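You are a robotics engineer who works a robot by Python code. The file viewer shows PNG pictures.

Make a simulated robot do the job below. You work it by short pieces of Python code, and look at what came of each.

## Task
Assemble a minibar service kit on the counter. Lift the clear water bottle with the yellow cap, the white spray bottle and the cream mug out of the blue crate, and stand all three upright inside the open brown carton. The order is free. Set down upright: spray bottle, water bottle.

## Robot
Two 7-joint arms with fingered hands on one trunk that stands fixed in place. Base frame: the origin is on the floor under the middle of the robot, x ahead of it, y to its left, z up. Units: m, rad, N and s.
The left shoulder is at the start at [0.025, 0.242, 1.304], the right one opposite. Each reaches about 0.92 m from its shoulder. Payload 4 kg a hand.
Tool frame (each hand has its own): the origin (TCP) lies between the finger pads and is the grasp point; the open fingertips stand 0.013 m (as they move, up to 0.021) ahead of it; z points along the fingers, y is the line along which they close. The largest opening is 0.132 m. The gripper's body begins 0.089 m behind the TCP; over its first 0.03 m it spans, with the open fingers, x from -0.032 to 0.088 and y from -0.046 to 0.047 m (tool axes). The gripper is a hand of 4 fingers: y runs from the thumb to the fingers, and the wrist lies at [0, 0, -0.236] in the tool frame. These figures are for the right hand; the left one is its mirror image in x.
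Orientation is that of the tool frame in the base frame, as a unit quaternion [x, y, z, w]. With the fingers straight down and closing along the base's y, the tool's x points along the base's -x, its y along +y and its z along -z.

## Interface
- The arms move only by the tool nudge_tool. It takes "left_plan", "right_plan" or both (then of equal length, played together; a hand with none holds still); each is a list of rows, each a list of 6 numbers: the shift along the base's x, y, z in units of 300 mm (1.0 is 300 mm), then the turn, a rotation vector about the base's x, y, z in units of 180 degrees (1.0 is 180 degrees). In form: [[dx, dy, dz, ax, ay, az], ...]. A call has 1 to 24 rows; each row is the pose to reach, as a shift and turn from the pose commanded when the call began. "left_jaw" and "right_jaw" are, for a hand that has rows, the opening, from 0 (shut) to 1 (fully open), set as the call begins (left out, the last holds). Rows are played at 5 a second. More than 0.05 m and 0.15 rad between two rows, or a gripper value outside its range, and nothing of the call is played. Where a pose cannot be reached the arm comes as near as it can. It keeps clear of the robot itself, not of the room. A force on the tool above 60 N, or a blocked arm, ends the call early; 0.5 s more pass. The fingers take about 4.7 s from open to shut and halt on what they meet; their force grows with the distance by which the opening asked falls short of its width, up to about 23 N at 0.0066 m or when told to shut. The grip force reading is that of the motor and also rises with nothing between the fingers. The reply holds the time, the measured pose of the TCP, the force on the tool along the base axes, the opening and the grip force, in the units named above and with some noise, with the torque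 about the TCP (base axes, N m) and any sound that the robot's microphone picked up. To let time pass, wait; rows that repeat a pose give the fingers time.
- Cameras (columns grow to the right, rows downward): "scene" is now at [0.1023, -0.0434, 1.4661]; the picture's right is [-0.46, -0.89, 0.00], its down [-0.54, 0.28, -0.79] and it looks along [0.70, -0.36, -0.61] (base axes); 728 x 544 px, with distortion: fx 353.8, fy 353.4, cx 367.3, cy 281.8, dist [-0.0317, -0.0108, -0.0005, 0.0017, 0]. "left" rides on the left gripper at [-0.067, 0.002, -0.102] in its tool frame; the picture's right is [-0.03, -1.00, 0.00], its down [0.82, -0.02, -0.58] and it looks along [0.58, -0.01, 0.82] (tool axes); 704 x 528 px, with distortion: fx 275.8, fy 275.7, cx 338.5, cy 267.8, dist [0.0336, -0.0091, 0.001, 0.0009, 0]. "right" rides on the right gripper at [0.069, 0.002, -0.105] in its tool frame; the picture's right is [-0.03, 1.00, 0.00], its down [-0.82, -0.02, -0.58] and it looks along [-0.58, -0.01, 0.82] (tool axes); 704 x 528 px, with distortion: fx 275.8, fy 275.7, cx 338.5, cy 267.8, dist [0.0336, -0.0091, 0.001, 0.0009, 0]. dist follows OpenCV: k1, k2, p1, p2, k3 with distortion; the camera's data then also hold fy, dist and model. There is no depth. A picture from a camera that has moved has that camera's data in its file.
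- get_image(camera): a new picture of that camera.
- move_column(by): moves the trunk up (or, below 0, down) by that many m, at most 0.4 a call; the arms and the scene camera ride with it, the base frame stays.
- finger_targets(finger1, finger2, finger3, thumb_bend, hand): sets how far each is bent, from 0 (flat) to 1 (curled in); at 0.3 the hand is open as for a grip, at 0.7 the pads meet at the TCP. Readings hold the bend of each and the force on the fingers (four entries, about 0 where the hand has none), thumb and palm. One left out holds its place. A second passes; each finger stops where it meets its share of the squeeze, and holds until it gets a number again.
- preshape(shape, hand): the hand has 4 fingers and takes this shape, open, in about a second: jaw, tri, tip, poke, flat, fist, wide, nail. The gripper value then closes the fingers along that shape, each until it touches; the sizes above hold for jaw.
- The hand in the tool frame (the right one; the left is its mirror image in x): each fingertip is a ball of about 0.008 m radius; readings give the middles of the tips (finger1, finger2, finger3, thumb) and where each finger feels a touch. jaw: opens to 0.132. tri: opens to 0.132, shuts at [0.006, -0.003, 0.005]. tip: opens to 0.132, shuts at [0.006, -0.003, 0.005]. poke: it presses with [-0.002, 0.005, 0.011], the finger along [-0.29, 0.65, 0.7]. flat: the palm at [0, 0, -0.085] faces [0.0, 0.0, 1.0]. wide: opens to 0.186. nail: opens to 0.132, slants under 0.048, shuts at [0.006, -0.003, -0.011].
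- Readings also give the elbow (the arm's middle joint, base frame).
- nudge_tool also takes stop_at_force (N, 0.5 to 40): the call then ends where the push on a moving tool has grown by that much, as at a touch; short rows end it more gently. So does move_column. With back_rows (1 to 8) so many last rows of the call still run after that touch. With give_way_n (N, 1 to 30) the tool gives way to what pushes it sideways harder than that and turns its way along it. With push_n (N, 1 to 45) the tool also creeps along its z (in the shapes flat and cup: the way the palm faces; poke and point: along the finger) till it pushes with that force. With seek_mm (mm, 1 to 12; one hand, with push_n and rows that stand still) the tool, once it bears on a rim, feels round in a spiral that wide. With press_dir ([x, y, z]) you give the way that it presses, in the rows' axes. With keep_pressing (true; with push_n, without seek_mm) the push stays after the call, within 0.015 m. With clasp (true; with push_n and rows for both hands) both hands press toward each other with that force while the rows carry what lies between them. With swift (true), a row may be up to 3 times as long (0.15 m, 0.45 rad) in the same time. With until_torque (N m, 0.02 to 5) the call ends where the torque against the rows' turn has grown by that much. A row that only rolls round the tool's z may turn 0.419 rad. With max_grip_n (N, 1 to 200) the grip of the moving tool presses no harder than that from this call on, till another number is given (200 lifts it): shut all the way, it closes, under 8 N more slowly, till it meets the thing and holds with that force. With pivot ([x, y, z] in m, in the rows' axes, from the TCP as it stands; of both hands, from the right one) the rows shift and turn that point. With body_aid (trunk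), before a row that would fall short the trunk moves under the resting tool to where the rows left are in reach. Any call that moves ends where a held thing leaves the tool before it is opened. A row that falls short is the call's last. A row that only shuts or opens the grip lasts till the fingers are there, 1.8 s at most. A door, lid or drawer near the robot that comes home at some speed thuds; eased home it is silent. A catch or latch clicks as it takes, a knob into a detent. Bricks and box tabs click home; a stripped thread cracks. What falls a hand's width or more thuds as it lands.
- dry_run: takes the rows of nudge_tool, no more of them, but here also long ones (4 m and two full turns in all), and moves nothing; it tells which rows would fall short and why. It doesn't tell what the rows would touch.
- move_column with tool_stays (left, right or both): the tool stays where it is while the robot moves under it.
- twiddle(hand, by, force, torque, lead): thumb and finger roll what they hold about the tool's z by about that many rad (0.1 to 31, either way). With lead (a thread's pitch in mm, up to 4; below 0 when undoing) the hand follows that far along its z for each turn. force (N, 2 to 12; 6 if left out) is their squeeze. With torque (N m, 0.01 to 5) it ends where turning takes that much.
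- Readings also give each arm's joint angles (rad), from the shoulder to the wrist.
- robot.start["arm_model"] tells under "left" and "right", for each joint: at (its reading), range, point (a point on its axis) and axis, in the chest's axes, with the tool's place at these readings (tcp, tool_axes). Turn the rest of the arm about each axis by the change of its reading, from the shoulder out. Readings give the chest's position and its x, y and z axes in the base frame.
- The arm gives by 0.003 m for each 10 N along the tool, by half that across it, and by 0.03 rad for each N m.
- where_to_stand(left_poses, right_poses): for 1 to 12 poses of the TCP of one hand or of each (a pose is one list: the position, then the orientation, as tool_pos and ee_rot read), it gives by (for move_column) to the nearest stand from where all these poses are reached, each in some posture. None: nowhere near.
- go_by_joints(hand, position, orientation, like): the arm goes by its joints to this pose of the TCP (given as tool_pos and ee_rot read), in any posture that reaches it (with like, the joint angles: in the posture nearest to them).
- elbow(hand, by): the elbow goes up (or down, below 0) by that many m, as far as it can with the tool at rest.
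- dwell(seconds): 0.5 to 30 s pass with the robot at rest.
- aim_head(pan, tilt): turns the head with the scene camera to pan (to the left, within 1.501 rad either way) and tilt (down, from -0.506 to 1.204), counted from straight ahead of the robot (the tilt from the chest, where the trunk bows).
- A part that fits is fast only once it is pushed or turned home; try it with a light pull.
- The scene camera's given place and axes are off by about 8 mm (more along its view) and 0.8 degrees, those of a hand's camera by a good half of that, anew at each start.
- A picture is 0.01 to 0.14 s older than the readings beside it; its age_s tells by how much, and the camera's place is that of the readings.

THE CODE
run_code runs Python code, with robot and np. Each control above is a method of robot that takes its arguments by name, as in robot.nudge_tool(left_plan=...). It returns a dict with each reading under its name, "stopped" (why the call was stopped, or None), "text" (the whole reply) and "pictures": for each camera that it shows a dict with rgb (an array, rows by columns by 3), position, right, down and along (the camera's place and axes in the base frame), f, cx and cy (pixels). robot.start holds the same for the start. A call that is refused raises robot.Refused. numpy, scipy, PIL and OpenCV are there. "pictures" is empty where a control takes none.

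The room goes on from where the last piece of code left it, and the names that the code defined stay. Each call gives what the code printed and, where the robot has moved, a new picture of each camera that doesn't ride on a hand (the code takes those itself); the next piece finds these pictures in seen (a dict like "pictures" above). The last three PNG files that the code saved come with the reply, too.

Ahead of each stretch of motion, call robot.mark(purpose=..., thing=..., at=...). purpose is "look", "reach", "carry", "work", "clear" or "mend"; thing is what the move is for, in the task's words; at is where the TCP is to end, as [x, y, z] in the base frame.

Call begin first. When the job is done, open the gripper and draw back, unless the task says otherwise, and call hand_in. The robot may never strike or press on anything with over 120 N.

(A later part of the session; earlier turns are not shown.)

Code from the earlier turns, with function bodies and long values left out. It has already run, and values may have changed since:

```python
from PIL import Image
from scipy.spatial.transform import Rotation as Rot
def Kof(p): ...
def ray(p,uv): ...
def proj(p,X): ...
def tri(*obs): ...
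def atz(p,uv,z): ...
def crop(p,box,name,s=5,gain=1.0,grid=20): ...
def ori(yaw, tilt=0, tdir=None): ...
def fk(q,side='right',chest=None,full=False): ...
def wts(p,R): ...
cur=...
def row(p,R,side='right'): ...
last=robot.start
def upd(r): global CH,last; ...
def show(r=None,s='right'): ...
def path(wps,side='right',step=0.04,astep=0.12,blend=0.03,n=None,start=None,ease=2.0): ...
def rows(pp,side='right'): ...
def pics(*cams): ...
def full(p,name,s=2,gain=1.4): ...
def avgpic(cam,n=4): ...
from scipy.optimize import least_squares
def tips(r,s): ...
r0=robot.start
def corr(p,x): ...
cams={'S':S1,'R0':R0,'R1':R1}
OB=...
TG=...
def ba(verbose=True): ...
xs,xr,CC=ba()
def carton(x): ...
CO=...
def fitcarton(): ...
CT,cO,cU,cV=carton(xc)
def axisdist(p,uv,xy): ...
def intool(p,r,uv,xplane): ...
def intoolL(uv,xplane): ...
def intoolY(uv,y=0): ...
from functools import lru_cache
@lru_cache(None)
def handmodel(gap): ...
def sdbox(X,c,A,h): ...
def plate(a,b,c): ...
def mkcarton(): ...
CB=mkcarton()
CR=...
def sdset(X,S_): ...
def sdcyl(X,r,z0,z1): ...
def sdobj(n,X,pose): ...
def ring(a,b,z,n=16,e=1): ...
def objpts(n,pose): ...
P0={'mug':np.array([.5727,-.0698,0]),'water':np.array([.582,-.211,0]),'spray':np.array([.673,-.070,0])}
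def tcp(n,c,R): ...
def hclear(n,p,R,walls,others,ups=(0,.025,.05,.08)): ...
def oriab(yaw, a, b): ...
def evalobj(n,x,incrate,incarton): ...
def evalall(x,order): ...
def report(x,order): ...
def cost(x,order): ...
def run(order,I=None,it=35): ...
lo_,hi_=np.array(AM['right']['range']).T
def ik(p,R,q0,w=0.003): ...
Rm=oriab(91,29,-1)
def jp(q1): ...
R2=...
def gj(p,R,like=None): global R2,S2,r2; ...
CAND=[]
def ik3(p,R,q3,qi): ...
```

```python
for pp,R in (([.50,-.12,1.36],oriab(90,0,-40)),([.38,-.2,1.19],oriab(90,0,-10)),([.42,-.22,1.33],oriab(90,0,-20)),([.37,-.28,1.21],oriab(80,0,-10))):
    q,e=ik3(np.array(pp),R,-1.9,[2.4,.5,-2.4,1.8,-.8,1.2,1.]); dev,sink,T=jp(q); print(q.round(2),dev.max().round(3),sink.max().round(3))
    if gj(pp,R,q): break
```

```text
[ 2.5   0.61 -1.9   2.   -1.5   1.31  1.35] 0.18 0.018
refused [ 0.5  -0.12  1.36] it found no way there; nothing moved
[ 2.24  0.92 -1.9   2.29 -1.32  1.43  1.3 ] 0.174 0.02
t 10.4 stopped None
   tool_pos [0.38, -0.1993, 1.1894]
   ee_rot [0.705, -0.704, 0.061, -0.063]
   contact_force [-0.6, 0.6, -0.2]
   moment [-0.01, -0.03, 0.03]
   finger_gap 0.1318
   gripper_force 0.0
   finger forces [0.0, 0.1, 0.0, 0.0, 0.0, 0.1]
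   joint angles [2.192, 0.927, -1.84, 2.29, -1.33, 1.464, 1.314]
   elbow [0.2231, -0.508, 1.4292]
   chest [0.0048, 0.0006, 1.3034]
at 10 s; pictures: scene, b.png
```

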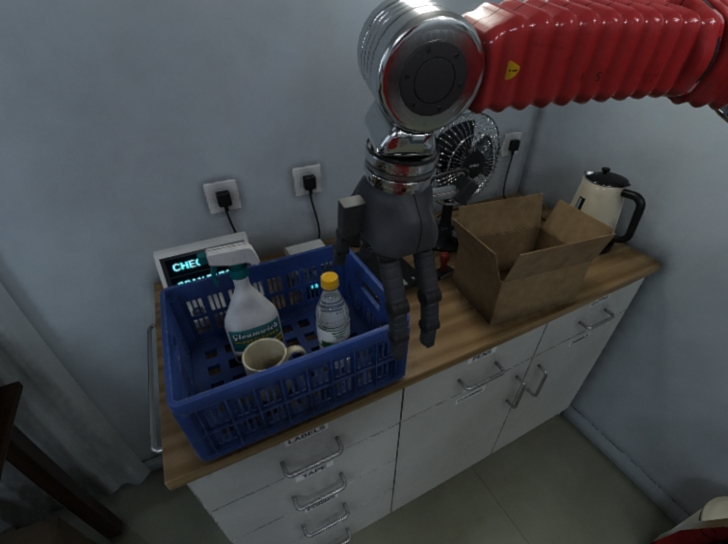

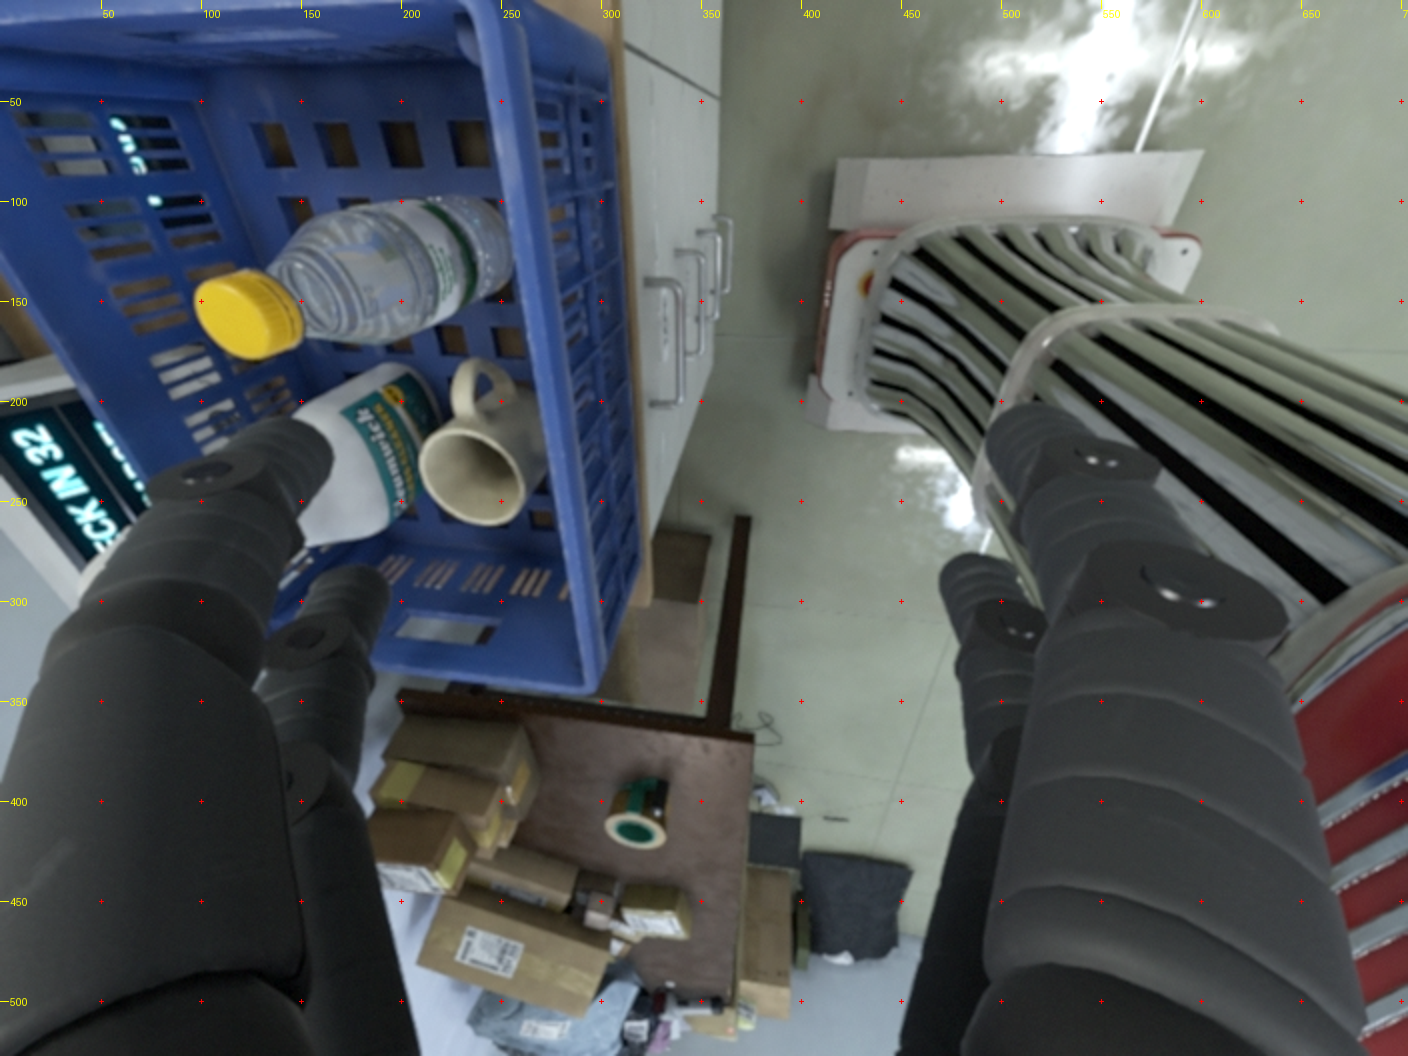

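```python
def poses(n,x):
    yaw,a,b,zc,u,v,dy=x
    R=oriab(yaw,a,b); p=tcp(n,np.r_[P0[n][:2],zc],R)
    R2=oriab(yaw+dy,a,b); p2=tcp(n,np.r_[(cO+u*cU+v*cV)[:2],zc],R2); return p,R,p2,R2
Z=np.array([0,0,1.])
XM=[91,29,-2,.933,.166,.098,29]; XW=[167,20,0,.98,.077,.116,-24]; XS=[270,26,0,1.11,.069,.043,-185]
pm,Rm,pm2,Rm2=poses('mug',XM); pw,Rw,pw2,Rw2=poses('water',XW); ps,Rs_,ps2,Rs2=poses('spray',XS)
seq=[(pm+.15*Z,Rm),(pm,Rm),(pm+.25*Z,Rm),(pm2+.24*Z,Rm2),(pm2,Rm2),(pm2+.2*Z,Rm2),(pw+.15*Z,Rw),(pw,Rw),(pw+.24*Z,Rw),(pw2+.24*Z,Rw2),(pw2,Rw2)]
print(robot.dry_run(right_plan=rows(seq))['text'])
seq=[(pw2+.15*Z,Rw2),([.6,-.35,1.2],oriab(210,23,0)),(ps+.06*Z,oriab(269,26,0)),(ps,oriab(269,26,0)),(ps+[-.04,-.01,.22],oriab(269,26,0)),([.6,-.35,1.36],oriab(180,26,0)),(ps2+.24*Z,Rs2),(ps2,Rs2)]
print(robot.dry_run(right_plan=rows(seq))['text'])
R2c=corr(R2,xr); print(proj(R2c,[[.5727,-.0698,.954],[.5821,-.2104,1.0765]]))
crop(R2,(80,80,320,280),'b.png',6,1.2,10)
```

```text
every row is in reach
right fingertips at the last pose, as now bent (base frame): [[0.583, -0.739, 0.993], [0.556, -0.719, 0.981], [0.646, -0.601, 0.981], [0.673, -0.621, 0.993]]
every row is in reach
right fingertips at the last pose, as now bent (base frame): [[0.47, -0.661, 1.124], [0.473, -0.629, 1.108], [0.62, -0.642, 1.108], [0.618, -0.674, 1.124]]
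[[234.66807084 237.71725329]
 [112.54458913 157.67835564]]
at 10 s; pictures: scene, b.png
```

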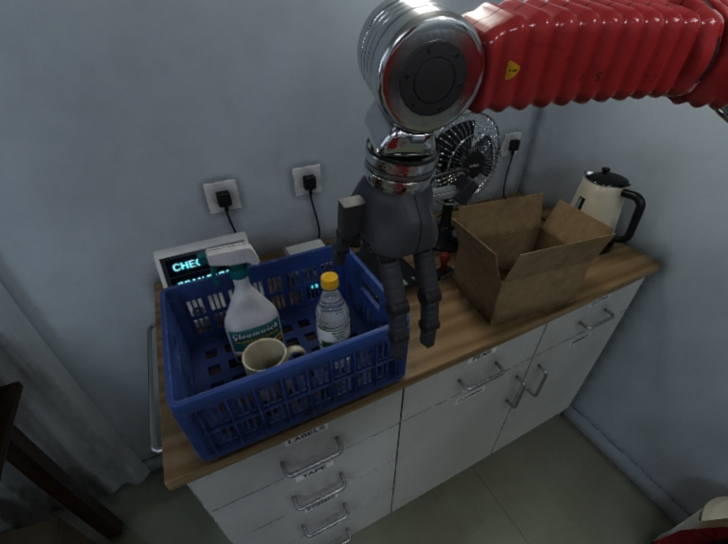

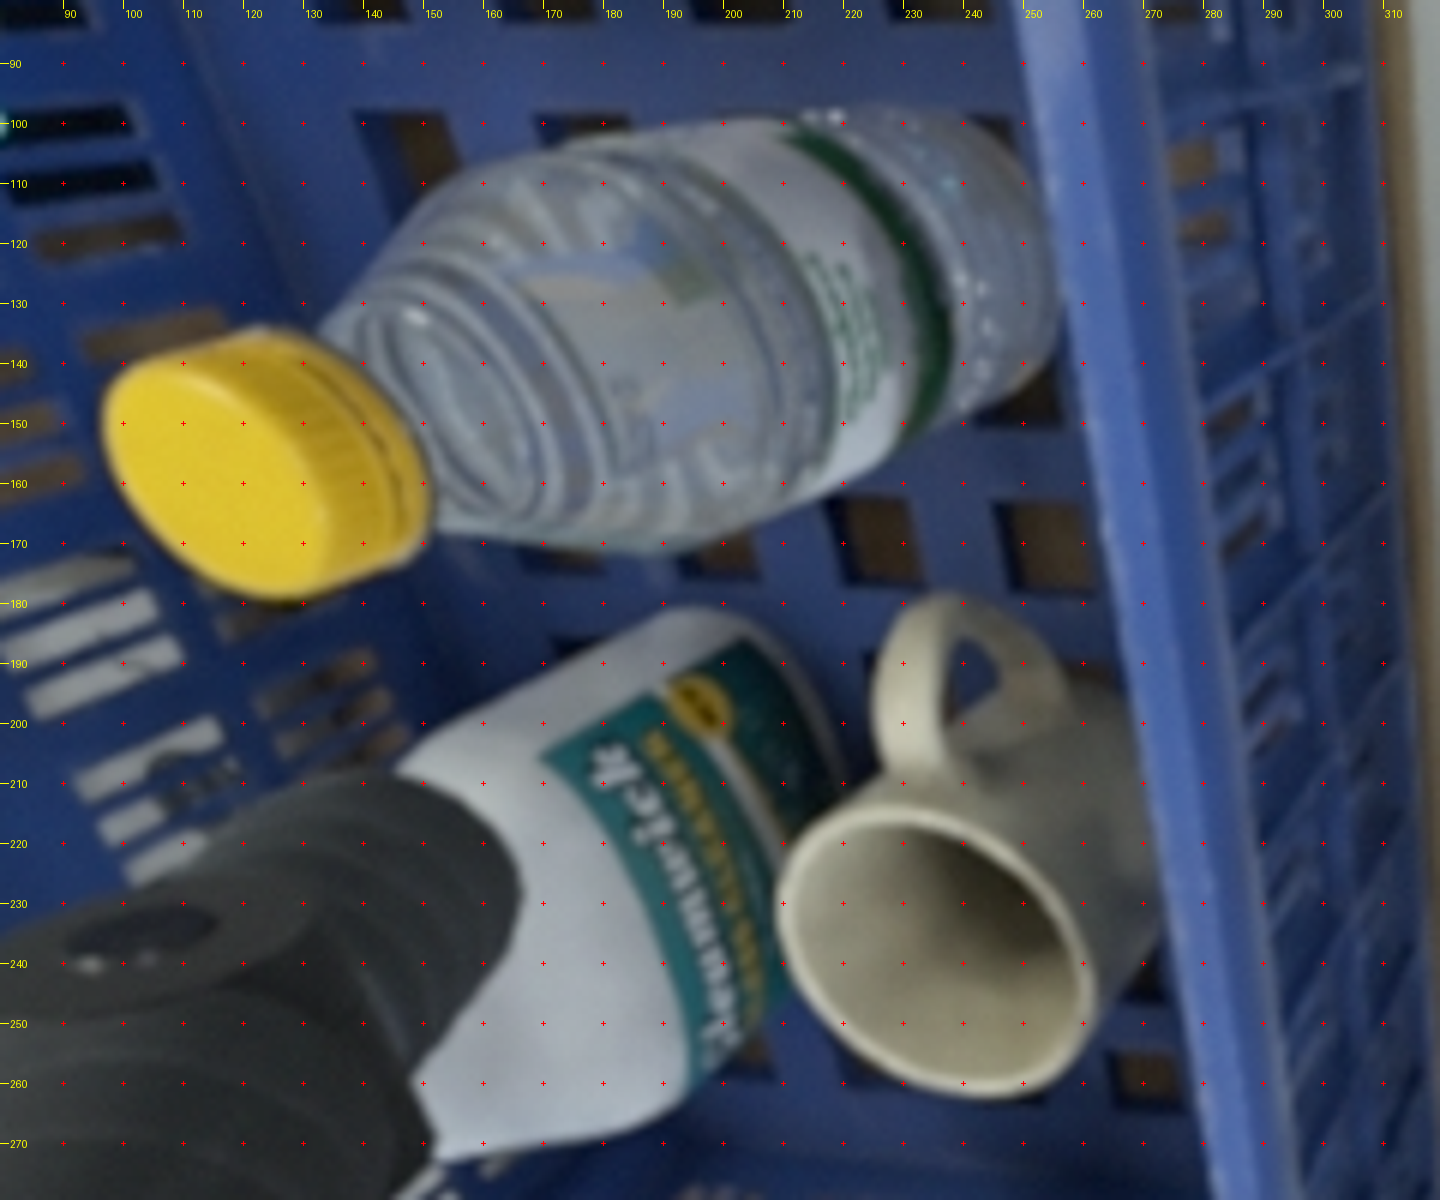

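```python
POSE={k:v.copy() for k,v in P0.items()}
def pclear(pp,gap,skip=(),held=None):
    F,B,_=handmodel(gap); H=np.r_[F,B]
    if held is not None: H=np.r_[H,held]
    X=np.concatenate([p+R.apply(H[:,:3]) for p,R in pp]); r=np.tile(H[:,3],len(pp))
    d={'crate':sdset(X,CR)-r,'carton':sdset(X,CB)-r}
    for k,ps_ in POSE.items():
        if k not in skip: d[k]=sdobj(k,X,ps_)-r
    return {k:(int(v.min()*1000),int(v.argmin()//len(H)),int(v.argmin()%len(H))) for k,v in d.items()}
def go(pp,gap=None,**kw):
    if gap is not None: kw['right_jaw']=float(gap/0.132)
    upd(robot.nudge_tool(right_plan=rows(pp),**kw)); show(); print('   err mm',((cur['right'][0]-pp[-1][0])*1000).round(1),'deg',np.degrees((cur['right'][1]*pp[-1][1].inv()).as_rotvec()).round(2))
pp=path([(pm+[-0.01,0,0.19],oriab(91,25,-3)),(pm+0.09*Z,Rm)],blend=0.03)
c=pclear(pp,.115); print(len(pp),c); assert min(v[0] for v in c.values())>15
robot.mark(purpose='reach',thing='cream mug',at=[float(v) for v in pm])
go(pp,.097)
S3,R3=pics('scene','right'); r3=last; full(R3,'b.png',gain=1.2)
```

```text
11 {'crate': (14, 9, 26), 'carton': (351, 0, 17), 'mug': (56, 10, 26), 'water': (95, 4, 17), 'spray': (11, 10, 16)}
Traceback (most recent call last):
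  File "code29", line 15, in <module>
    c=pclear(pp,.115); print(len(pp),c); assert min(v[0] for v in c.values())>15
                                                ^^^^^^^^^^^^^^^^^^^^^^^^^^^^^^^^
AssertionError
at 10 s; pictures: none, as the robot has not moved
```

```python
c=pclear(pp[6:],.098); c2=pclear(pp[:7],.132); print(c,c2); assert min(v[0] for v in list(c.values())+list(c2.values()))>15
robot.mark(purpose='reach',thing='cream mug',at=[float(v) for v in pm])
go(pp,.097)
S3,R3=pics('scene','right'); r3=last; full(R3,'b.png',gain=1.2)
```

```text
{'crate': (22, 4, 25), 'carton': (440, 0, 8), 'mug': (51, 4, 26), 'water': (101, 4, 17), 'spray': (18, 4, 15)} {'crate': (84, 6, 26), 'carton': (352, 0, 17), 'mug': (160, 6, 35), 'water': (97, 4, 17), 'spray': (31, 6, 35)}
t 13.2 stopped None
   tool_pos [0.5722, -0.0645, 1.0341]
   ee_rot [0.689, -0.679, 0.192, 0.167]
   contact_force [-0.1, 0.2, 0.0]
   moment [0.0, 0.0, 0.0]
   finger_gap 0.0946
   gripper_force 0.0
   finger forces [0.0, 0.0, 0.1, 0.0, 0.1, 0.0]
   joint angles [1.756, -0.052, -2.082, 1.086, -1.454, 1.63, 1.049]
   elbow [0.3733, -0.1966, 1.3474]
   chest [0.0067, 0.0004, 1.3022]
  ! right joints allow a turn about the tool's z of: [1.92, -4.014]
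   err mm [-0.  -0.4  0.8] deg [-0.42  0.15 -0.21]
at 13 s; pictures: scene, b.png
```

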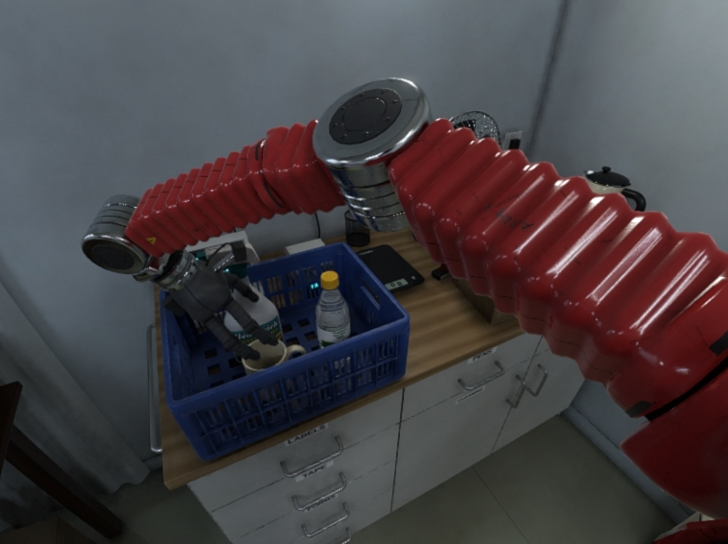

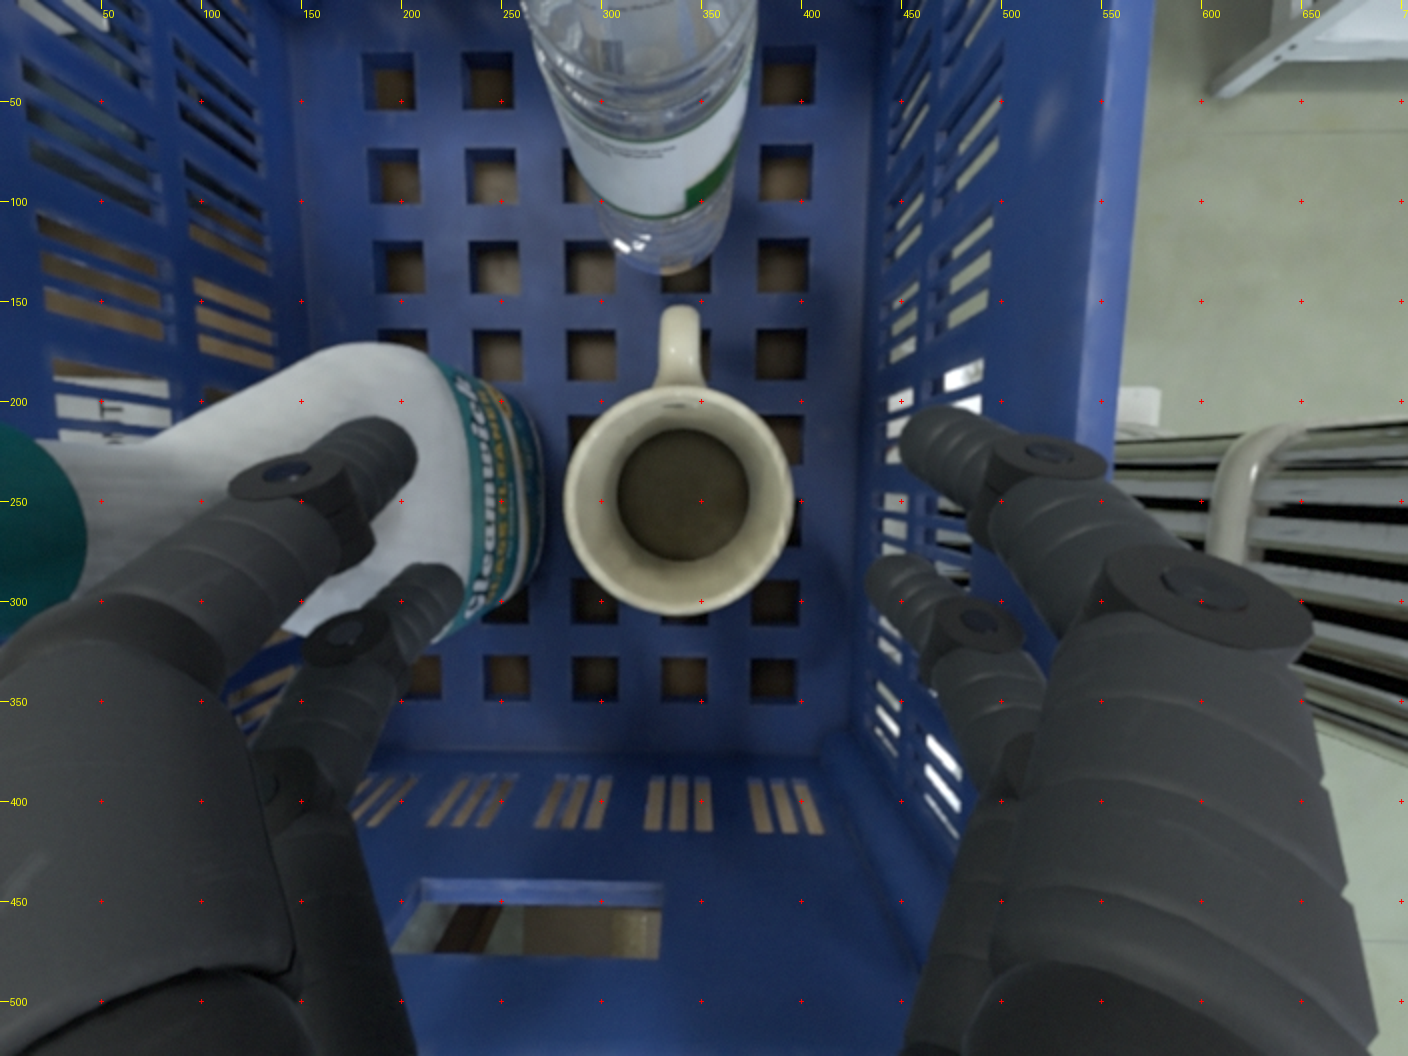

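```python
cams['R2']=R2; cams['R3']=R3
OB['mug']['R2']=(235.5,238.2); OB['cap']['R2']=(115.3,159.7); OB['mug']['R3']=(338.7,249)
OB['crFL']['R2']=(290,339)
t3=tips(r3,'right'); print(r3['right_fingertips'])
TG+=[('R3',t3[3],(208,229)),('R3',t3[3],(189,208)),('R3',t3[2],(231,295)),('R3',t3[2],(217,281)),('R3',t3[0],(449.5,222)),('R3',t3[0],(468,202.5)),('R3',t3[1],(432.5,291)),('R3',t3[1],(447,277))]
xs,xr,CC=ba(); xc=fitcarton(); CT,cO,cU,cV=carton(xc); CB=mkcarton()
R3c=CC['R3']
print([atz(R3c,u,0.955) for u in [(281.5,250),(396,248),(338,191.5),(339,306.5)]],atz(R3c,(339,152),0.92))
print('spray side',[atz(R3c,(271,245),.86),atz(R3c,(236,255),.945),atz(R3c,(185,170),.95)])
```

```text
[[0.0181, 0.0556, 0.0053], [-0.0184, 0.0552, 0.0058], [-0.0188, -0.0556, 0.0051], [0.0174, -0.0569, 0.0049]]
[ 0.      0.0121  0.0127  0.001  -0.0032 -0.0029  0.0001 -0.0031  0.0097
  0.006   0.0158  0.0009] 22.010515933328318 [ 0.4 -0.1  0.5 -0.6  0.6  0.1 -0.4  0.7 -1.5  0.8 -0.   0.1  0.6  0.2
  0.8 -0.5  0.6  0.8  0.1  0.4 -1.1 -0.6 -1.4 -1. ]
btn [ 0.7339 -0.5046  0.87  ]
logo [ 0.9121 -0.4483  0.8671]
d1 [ 0.7211 -0.4794  0.8665]
d2 [ 0.7191 -0.4201  0.8703]
d3 [ 0.7436 -0.4199  0.8719]
d4 [ 0.7443 -0.4802  0.871 ]
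cap [ 0.5825 -0.209   1.075 ]
mug [ 0.5704 -0.0708  0.9555]
trig [ 0.6709 -0.028   1.0601]
headF [ 0.6625 -0.0264  1.1279]
headR [ 0.6638 -0.0978  1.1237]
headRb [ 0.6571 -0.1079  1.0902]
cbFL [ 0.5103 -0.5809  0.8557]
ctFL [ 0.5151 -0.5819  0.9779]
lf far [ 0.6869 -0.5698  1.0582]
lf near [ 0.5216 -0.5485  1.0574]
bf L [ 0.7174 -0.6086  1.0667]
ff L [ 0.4885 -0.5776  1.0677]
crFR [ 0.4839 -0.3087  1.0205]
crFL [0.4848 0.0687 1.014 ]
hL [ 0.4817 -0.0441  0.7315]
hR [ 0.4818 -0.1633  0.7303]
[ 0.5114 -0.5797  0.8534 -0.1294  0.2582  0.1781  0.1289  0.0843  0.2285
  0.4041  0.3441  0.3768] 5.305294670588296 1.3672626765837748
[array([ 0.6107, -0.0701,  0.955 ]), array([ 0.5303, -0.0717,  0.955 ]), array([ 0.5709, -0.1104,  0.955 ]), array([ 0.57  , -0.0297,  0.955 ])] [ 0.5711 -0.1472  0.92  ]
spray side [array([ 0.6439, -0.0722,  0.86  ]), array([ 0.6471, -0.0659,  0.945 ]), array([ 0.6789, -0.126 ,  0.95  ])]
at 13 s; pictures: none, as the robot has not moved
```

```python
for p_,r_,L in ((CC['R0'],r0,[(587,289),(548,227),(103,236)]),(R3c,r3,[(602,290),(524,226),(143,235)])): print([intool(p_,r_,u,0.028) for u in L])
@lru_cache(None)
def handmodel(gap):
    k=(0.132-gap)/0.037
    pts=np.array([[0.037,-0.089],[0.058+0.002*min(k,1)-0.002*max(0,k-1),-0.049],[0.068-0.008*k,-0.019],[gap/2+0.008,0.005]])
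    t=np.r_[0,.25,.5,.75,1,1.5,2,2.5,3]; y=np.interp(t,range(4),pts[:,0]); z=np.interp(t,range(4),pts[:,1]); r=np.interp(t,range(4),[.011,.0105,.0095,.008])
    F=np.concatenate([np.c_[np.full(len(t),sx*0.018),sy*y,z,r] for sx in (1,-1) for sy in (1,-1)])
    B=[[x,y,z,.012] for x in (-.023,0,.023) for y in (-.035,-.012,.012,.035) for z in (-.098,-.118,-.138)]
    B+=[[-.045,0,z,.011] for z in (-.108,-.128)]+[[.077,0,-.112,.018],[.05,0,-.118,.008],[.07,0,-.14,.008],[0,0,-.16,.033],[0,0,-.19,.03],[0,0,-.236,.052]]
    return F,np.array(B),0.005
P0['mug'][:2]=POSE['mug'][:2]=(.5705,-.0705); P0['water'][:2]=POSE['water'][:2]=(.582,-.2095)
XM=[91,29,-1,.932,.166,.096,29]
pm,Rm,pm2,Rm2=poses('mug',XM); pm=pm+[-0.0015,0,0]
pp=path([(pm,Rm)],step=0.02); print(len(pp),pclear(pp,.095)); print(evalobj('mug',XM,['water','spray'],{}))
print(robot.dry_run(right_plan=rows([(pm,Rm),(pm+.25*Z,Rm),(pm2+.24*Z,Rm2),(pm2-.01*Z,Rm2)]))['text'])
```

```text
[array([ 0.028 ,  0.0566, -0.0486]), array([ 0.028 ,  0.0668, -0.0192]), array([ 0.028 , -0.0686, -0.0192])]
[array([ 0.028 ,  0.0593, -0.0491]), array([ 0.028 ,  0.0601, -0.0189]), array([ 0.028 , -0.0545, -0.0195])]
7 {'crate': (12, 6, 22), 'carton': (445, 6, 74), 'mug': (7, 6, 16), 'water': (90, 6, 17), 'spray': (7, 4, 33)}
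({'pw': np.float64(0.014520253786215758), 'pwater': np.float64(0.09089669377706486), 'pspray': np.float64(0.00575053765356171), 'cw': np.float64(0.007926134654930713), 'ow': np.float64(0.026227596774775628)}, [np.float64(0.6333679798795125), np.float64(0.622518929077957), np.float64(0.6692971975070362), np.float64(0.6532096957025726)], array([ 0.58519435, -0.75669856, 29.        ]))
every row is in reach
right fingertips at the last pose, as now bent (base frame): [[0.545, -0.799, 0.929], [0.529, -0.772, 0.912], [0.626, -0.715, 0.914], [0.642, -0.742, 0.932]]
at 13 s; pictures: scene
```

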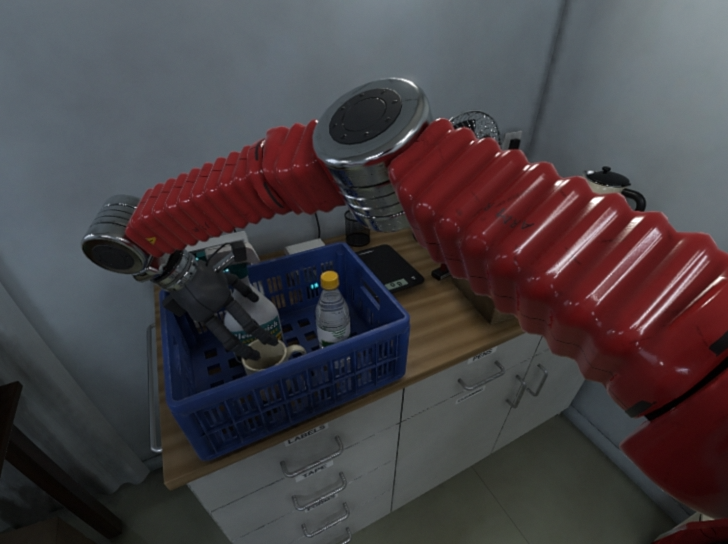

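```python
robot.mark(purpose='reach',thing='cream mug',at=[float(v) for v in pm])
go(pp)
R4=pics('right'); r4=last
def grip(n=200,k=1):
    upd(robot.nudge_tool(right_plan=[[0]*6]*k,right_jaw=0,max_grip_n=n)); show(); print(last['right_fingertips'])
if last['stopped'] is None and max(last['right_finger forces'])<1.0:
    grip(18)
R5=pics('right'); r5=last; full(R4,'a.png',s=1,gain=1.3); full(R5,'b.png',gain=1.3)
```

```text
t 15.0 stopped None
   tool_pos [0.569, -0.0677, 0.936]
   ee_rot [0.69, -0.68, 0.182, 0.168]
   contact_force [-0.9, 0.6, -0.2]
   moment [-0.02, 0.0, -0.04]
   finger_gap 0.0946
   gripper_force 0.1
   finger forces [0.1, 0.0, 0.0, 0.0, 0.1, 0.1]
   joint angles [1.585, -0.084, -2.14, 0.986, -1.524, 1.518, 1.051]
   elbow [0.3781, -0.1875, 1.2891]
   chest [0.0065, 0.0005, 1.3022]
  ! right joints allow a turn about the tool's z of: [1.92, -4.014]
   err mm [ 0.1  0.4 -0.4] deg [ 0.33  0.07 -0.18]
t 17.0 stopped None
   tool_pos [0.5691, -0.0673, 0.9357]
   ee_rot [0.692, -0.679, 0.181, 0.166]
   contact_force [-0.2, 0.3, 0.5]
   moment [0.06, 0.02, -0.02]
   finger_gap 0.0652
   gripper_force 17.8
   finger forces [16.2, 15.6, 14.6, 0.0, 16.7, 0.0]
   joint angles [1.585, -0.084, -2.14, 0.984, -1.524, 1.518, 1.049]
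   elbow [0.3782, -0.1869, 1.2845]
   chest [0.0067, 0.0006, 1.3022]
  ! right_touch: [[0.0168, 0.0342, 0.0044], [-0.0162, 0.0357, 0.0061], [-0.0168, -0.0371, 0.0064], [0.0163, -0.0384, -0.006]]
  ! right joints allow a turn about the tool's z of: [1.92, -4.014]
[[0.0185, 0.0382, 0.0049], [-0.0179, 0.0398, 0.0047], [-0.0182, -0.0425, 0.0044], [0.0186, -0.0405, 0.0053]]
at 17 s; pictures: scene, a.png, b.png
```

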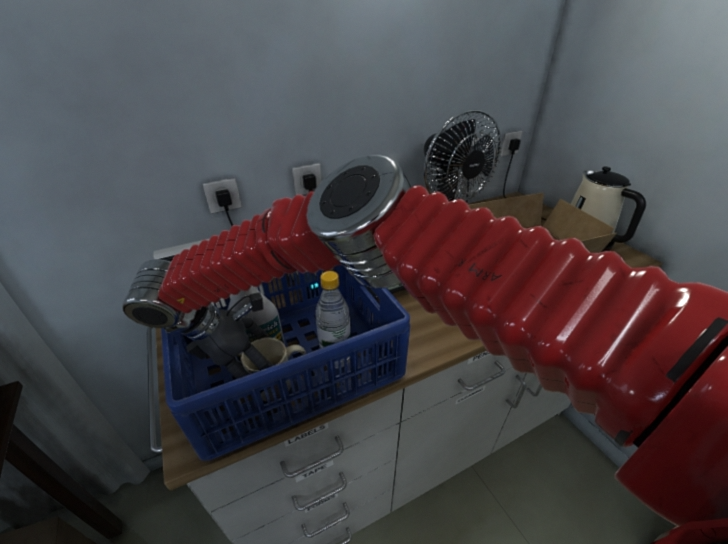

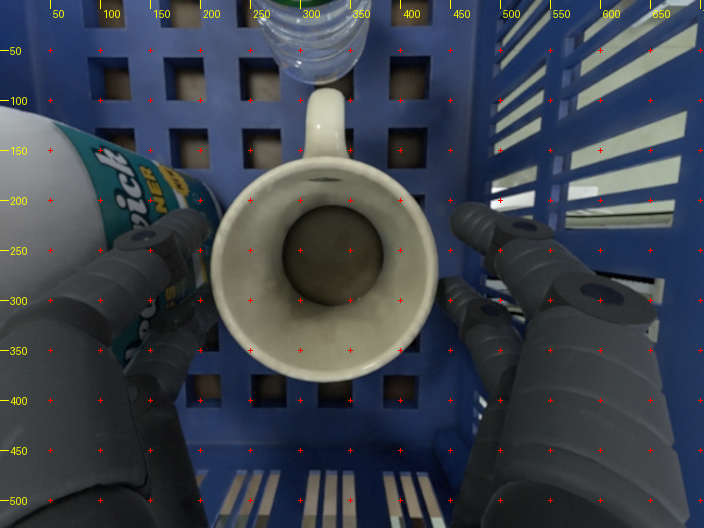

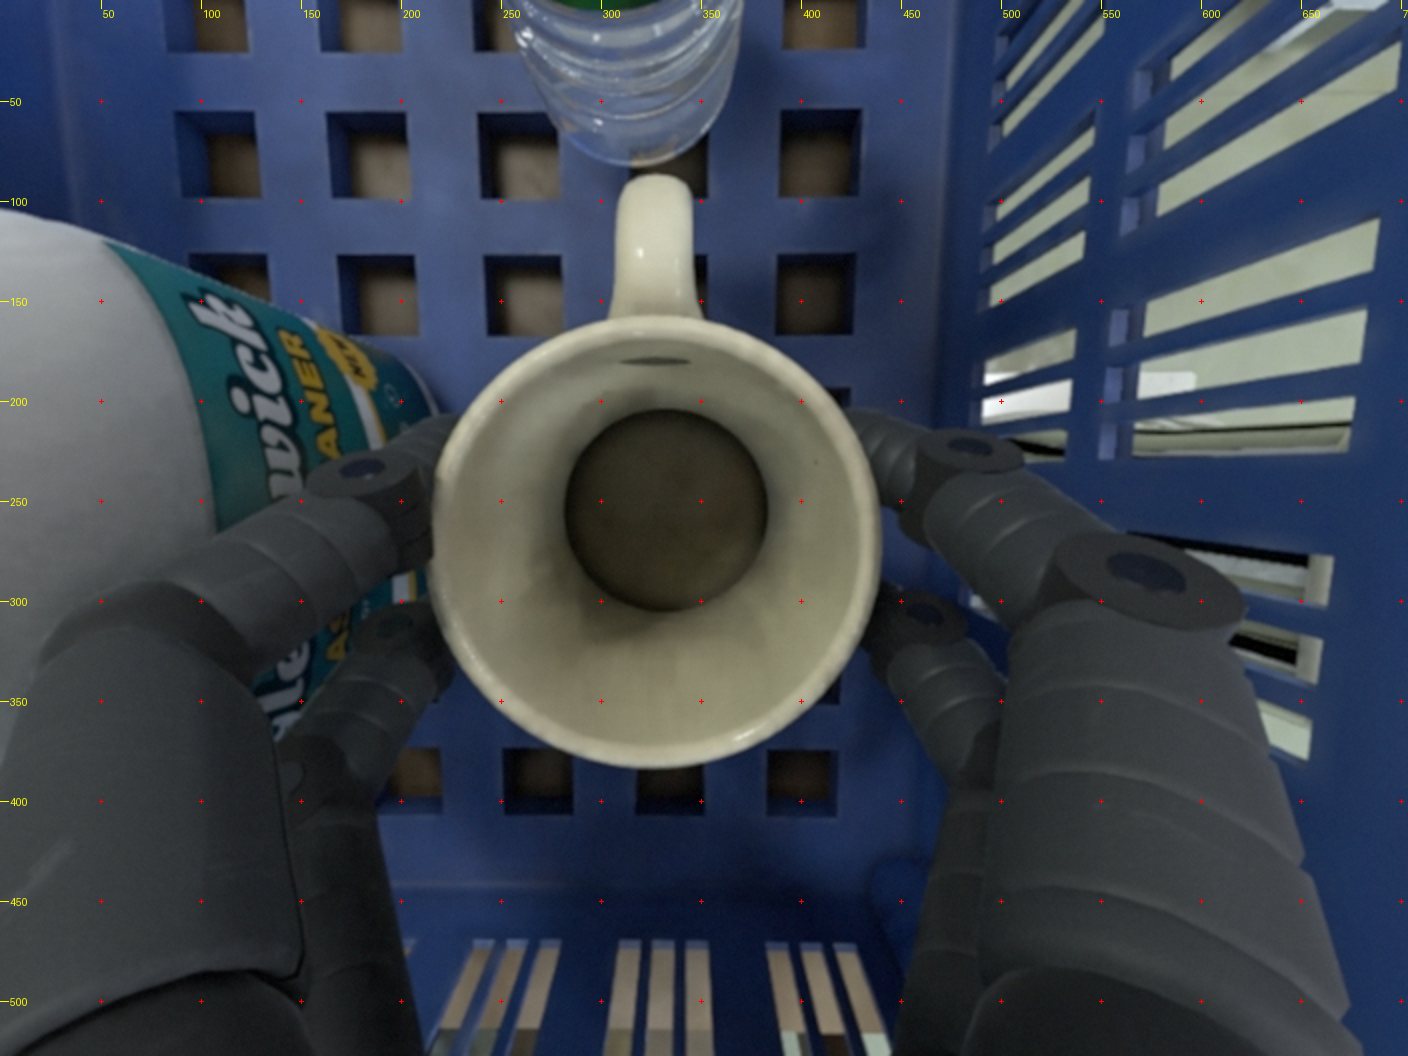

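```python
def heldpts(n,pose,z0=.86):
    if n=='mug': X=np.r_[ring(.04,.04,z0),ring(.04,.04,.91),ring(.04,.04,.955),[[0,-.077,.92],[0,-.065,.885],[0,-.065,.945]]]
    elif n=='water': X=np.concatenate([ring(.033,.033,z) for z in (z0,.9,.94,.99)])
    else: X=np.concatenate([ring(.028,.054,z,24,.8) for z in (z0,.89,.92,.965)])
    X=Rot.from_euler('z',pose[2],degrees=True).apply(X)+np.r_[pose[:2],0]
    p,R=cur['right']; return np.c_[R.inv().apply(X-p),np.zeros(len(X))]
Hm=heldpts('mug',POSE['mug']); gm=cur['right']
def placepose(g,pose0,pose1):
    Rz=Rot.from_euler('z',pose1[2]-pose0[2],degrees=True)
    return Rz.apply(g[0]-np.r_[pose0[:2],0])+np.r_[pose1[:2],0],Rz*g[1]
tm=np.r_[(cO+.166*cU+.096*cV)[:2],29]
pm2,Rm2=placepose(gm,POSE['mug'],tm)
pp=path([(gm[0]+[-.008,0,.12],gm[1]),(gm[0]+[-.02,-.01,.26],gm[1]),(pm2+[0,.12,.255],Rm2),(pm2+.235*Z,Rm2)],step=0.044,blend=0.035)
c=pclear(pp,.066,skip=['mug'],held=Hm); print(len(pp),c)
assert len(pp)<=24 and min(v[0] for v in c.values())>8
robot.mark(purpose='carry',thing='cream mug',at=[float(v) for v in pm2])
go(pp)
S6,R6=pics('scene','right'); r6=last; full(R6,'b.png',gain=1.3)
```

```text
23 {'crate': (11, 1, 22), 'carton': (51, 17, 85), 'water': (30, 0, 128), 'spray': (12, 0, 32)}
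t 22.1 stopped None
   tool_pos [0.5813, -0.754, 1.1711]
   ee_rot [0.84, -0.481, 0.221, 0.117]
   contact_force [0.1, 0.7, -2.7]
   moment [-0.01, 0.03, -0.03]
   finger_gap 0.0648
   gripper_force 18.5
   finger forces [16.9, 16.2, 15.2, 0.0, 16.3, 0.1]
   joint angles [1.972, 1.049, -2.059, 0.803, -1.676, 1.216, -0.761]
   elbow [0.2155, -0.5347, 1.3662]
   chest [0.0061, 0.0002, 1.3038]
  ! right_touch: [[0.0172, 0.0339, 0.004], [-0.0169, 0.036, 0.0055], [-0.0174, -0.0366, 0.006], [0.0165, -0.038, -0.0039]]
  ! right joints allow a turn about the tool's z of: [3.665, -2.094]
   err mm [-1.1  0.6  0.4] deg [-0.46 -0.27  0.32]
at 22 s; pictures: scene, b.png
```

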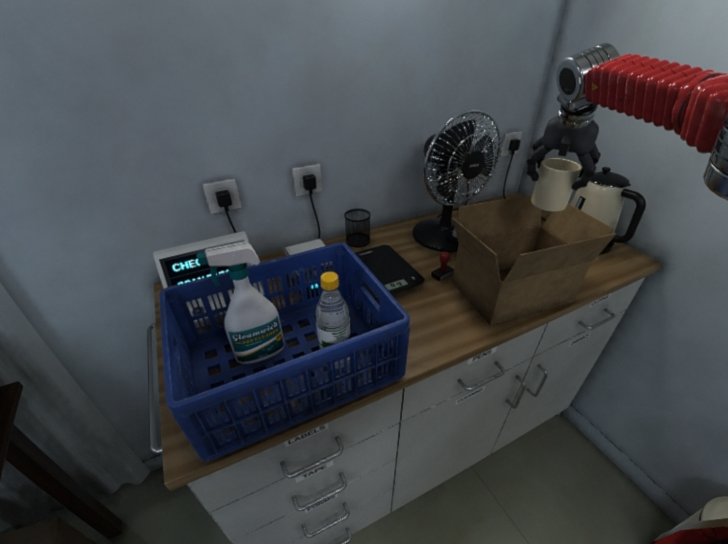

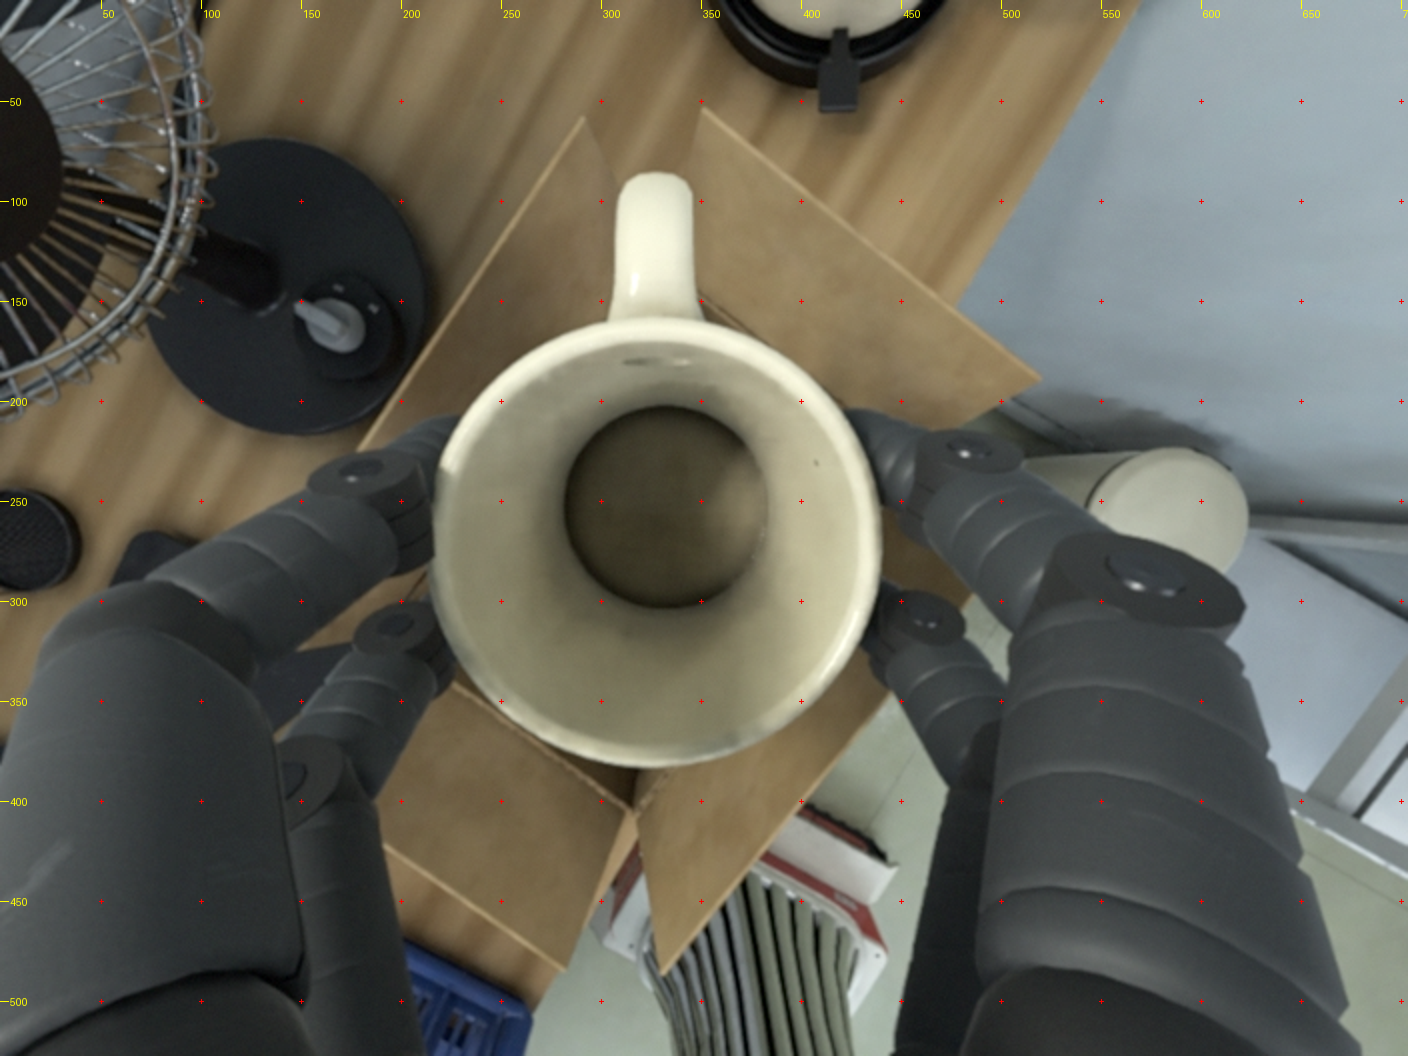

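```python
cams['R6']=R6
OB['lf near']['R6']=(282,484); OB['ff L']['R6']=(330.5,486); OB['ctFL']['R6']=(317,407)
OB['kBR']={'S':(543,192.5),'R6':(290.5,57.5)}; OB['rBR']={'S':(560,198),'R6':(351,53.5)}; OB['rFR']={'S':(613,228),'R6':(520,188.5)}
xs,xr,CC=ba()
CO+=[('R6','lFL',(282,484)),('R6','fFL',(330.5,486)),('R6','tFL',(317,406)),('R6','kBR',(290.5,57.5)),('R6','rBR',(351,53.5)),('R6','rFR',(520,188.5))]
xc=fitcarton(); CT,cO,cU,cV=carton(xc); CB=mkcarton()
print([(k,n,(proj(CC[k],CT[n])[0]-uv).round(1).tolist()) for k,n,uv in CO if np.abs(proj(CC[k],CT[n])[0]-uv).max()>2])
from PIL import ImageDraw
def overlay(p,name,extra=(),s=2,gain=1.3):
    full(p,name,s,gain); im=Image.open(name); d=ImageDraw.Draw(im)
    E=[(h+a,h+b) for h in 'bt' for a,b in (('FL','FR'),('FL','BL'),('BL','BR'),('FR','BR'))]+[('fFL','fFR'),('lFL','lBL'),('kBL','kBR'),('rFR','rBR')]
    for X,col in [(np.linspace(CT[a],CT[b],30),(0,255,0)) for a,b in E]+[(e,(255,0,255)) for e in extra]:
        D=X-p['position']; X=X[(D@p['along'])/np.linalg.norm(D,axis=1)>0.5]
        if len(X)>1: d.line([tuple(u) for u in (proj(p,X)+.5)*s],fill=col)
    im.save(name)
overlay(CC['R6'],'b.png')
```

```text
[ 0.001   0.0117  0.0129 -0.     -0.0053 -0.0044  0.0001 -0.0029  0.0097
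  0.0062  0.0179 -0.0008] 23.137465827773816 [ 0.4 -0.1  0.5 -0.6  0.5 -0.1 -0.5  0.7 -1.3  0.5  0.3 -0.1  0.4  0.2
  0.5 -0.5  0.9  0.6  0.4  0.3 -1.3 -0.6 -1.6 -1. ]
btn [ 0.734  -0.5034  0.87  ]
logo [ 0.9118 -0.4465  0.8672]
d1 [ 0.721  -0.4782  0.8667]
d2 [ 0.7187 -0.4189  0.8706]
d3 [ 0.7432 -0.4187  0.8722]
d4 [ 0.7442 -0.4789  0.8712]
cap [ 0.582  -0.2084  1.0751]
mug [ 0.5699 -0.0706  0.9554]
trig [ 0.6698 -0.0274  1.0603]
headF [ 0.6614 -0.0258  1.1281]
headR [ 0.6629 -0.0971  1.1239]
headRb [ 0.6563 -0.1072  1.0903]
cbFL [ 0.5107 -0.5802  0.8556]
ctFL [ 0.514  -0.5805  0.9796]
lf far [ 0.6875 -0.5688  1.058 ]
lf near [ 0.5236 -0.5484  1.0562]
bf L [ 0.7181 -0.6075  1.0665]
ff L [ 0.4898 -0.5775  1.067 ]
crFR [ 0.4837 -0.3083  1.0207]
crFL [0.4837 0.0687 1.0142]
hL [ 0.4805 -0.0437  0.7323]
hR [ 0.4809 -0.1629  0.731 ]
kBR [ 0.6828 -0.8616  1.0673]
rBR [ 0.6475 -0.8891  1.0604]
rFR [ 0.4821 -0.8689  1.0583]
[ 0.515  -0.5808  0.849  -0.1282  0.2633  0.1758  0.1298  0.0859  0.2494
  0.4026  0.364   0.3036] 11.238252019717265 2.0452135818153523
[('S', 'bBL', [0.0, 2.6]), ('S', 'kBL', [0.4, 2.2]), ('S', 'kBR', [-1.5, 2.1]), ('S', 'fFR', [-2.5, 1.1]), ('R0', 'kBL', [-1.1, -6.4]), ('R0', 'fFL', [-2.4, -1.2]), ('R0', 'tBL', [-0.2, -2.8]), ('R0', 'bFR', [-2.4, 0.0]), ('R6', 'lFL', [0.1, 2.3]), ('R6', 'fFL', [-0.8, -11.2])]
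at 22 s; pictures: b.png
```

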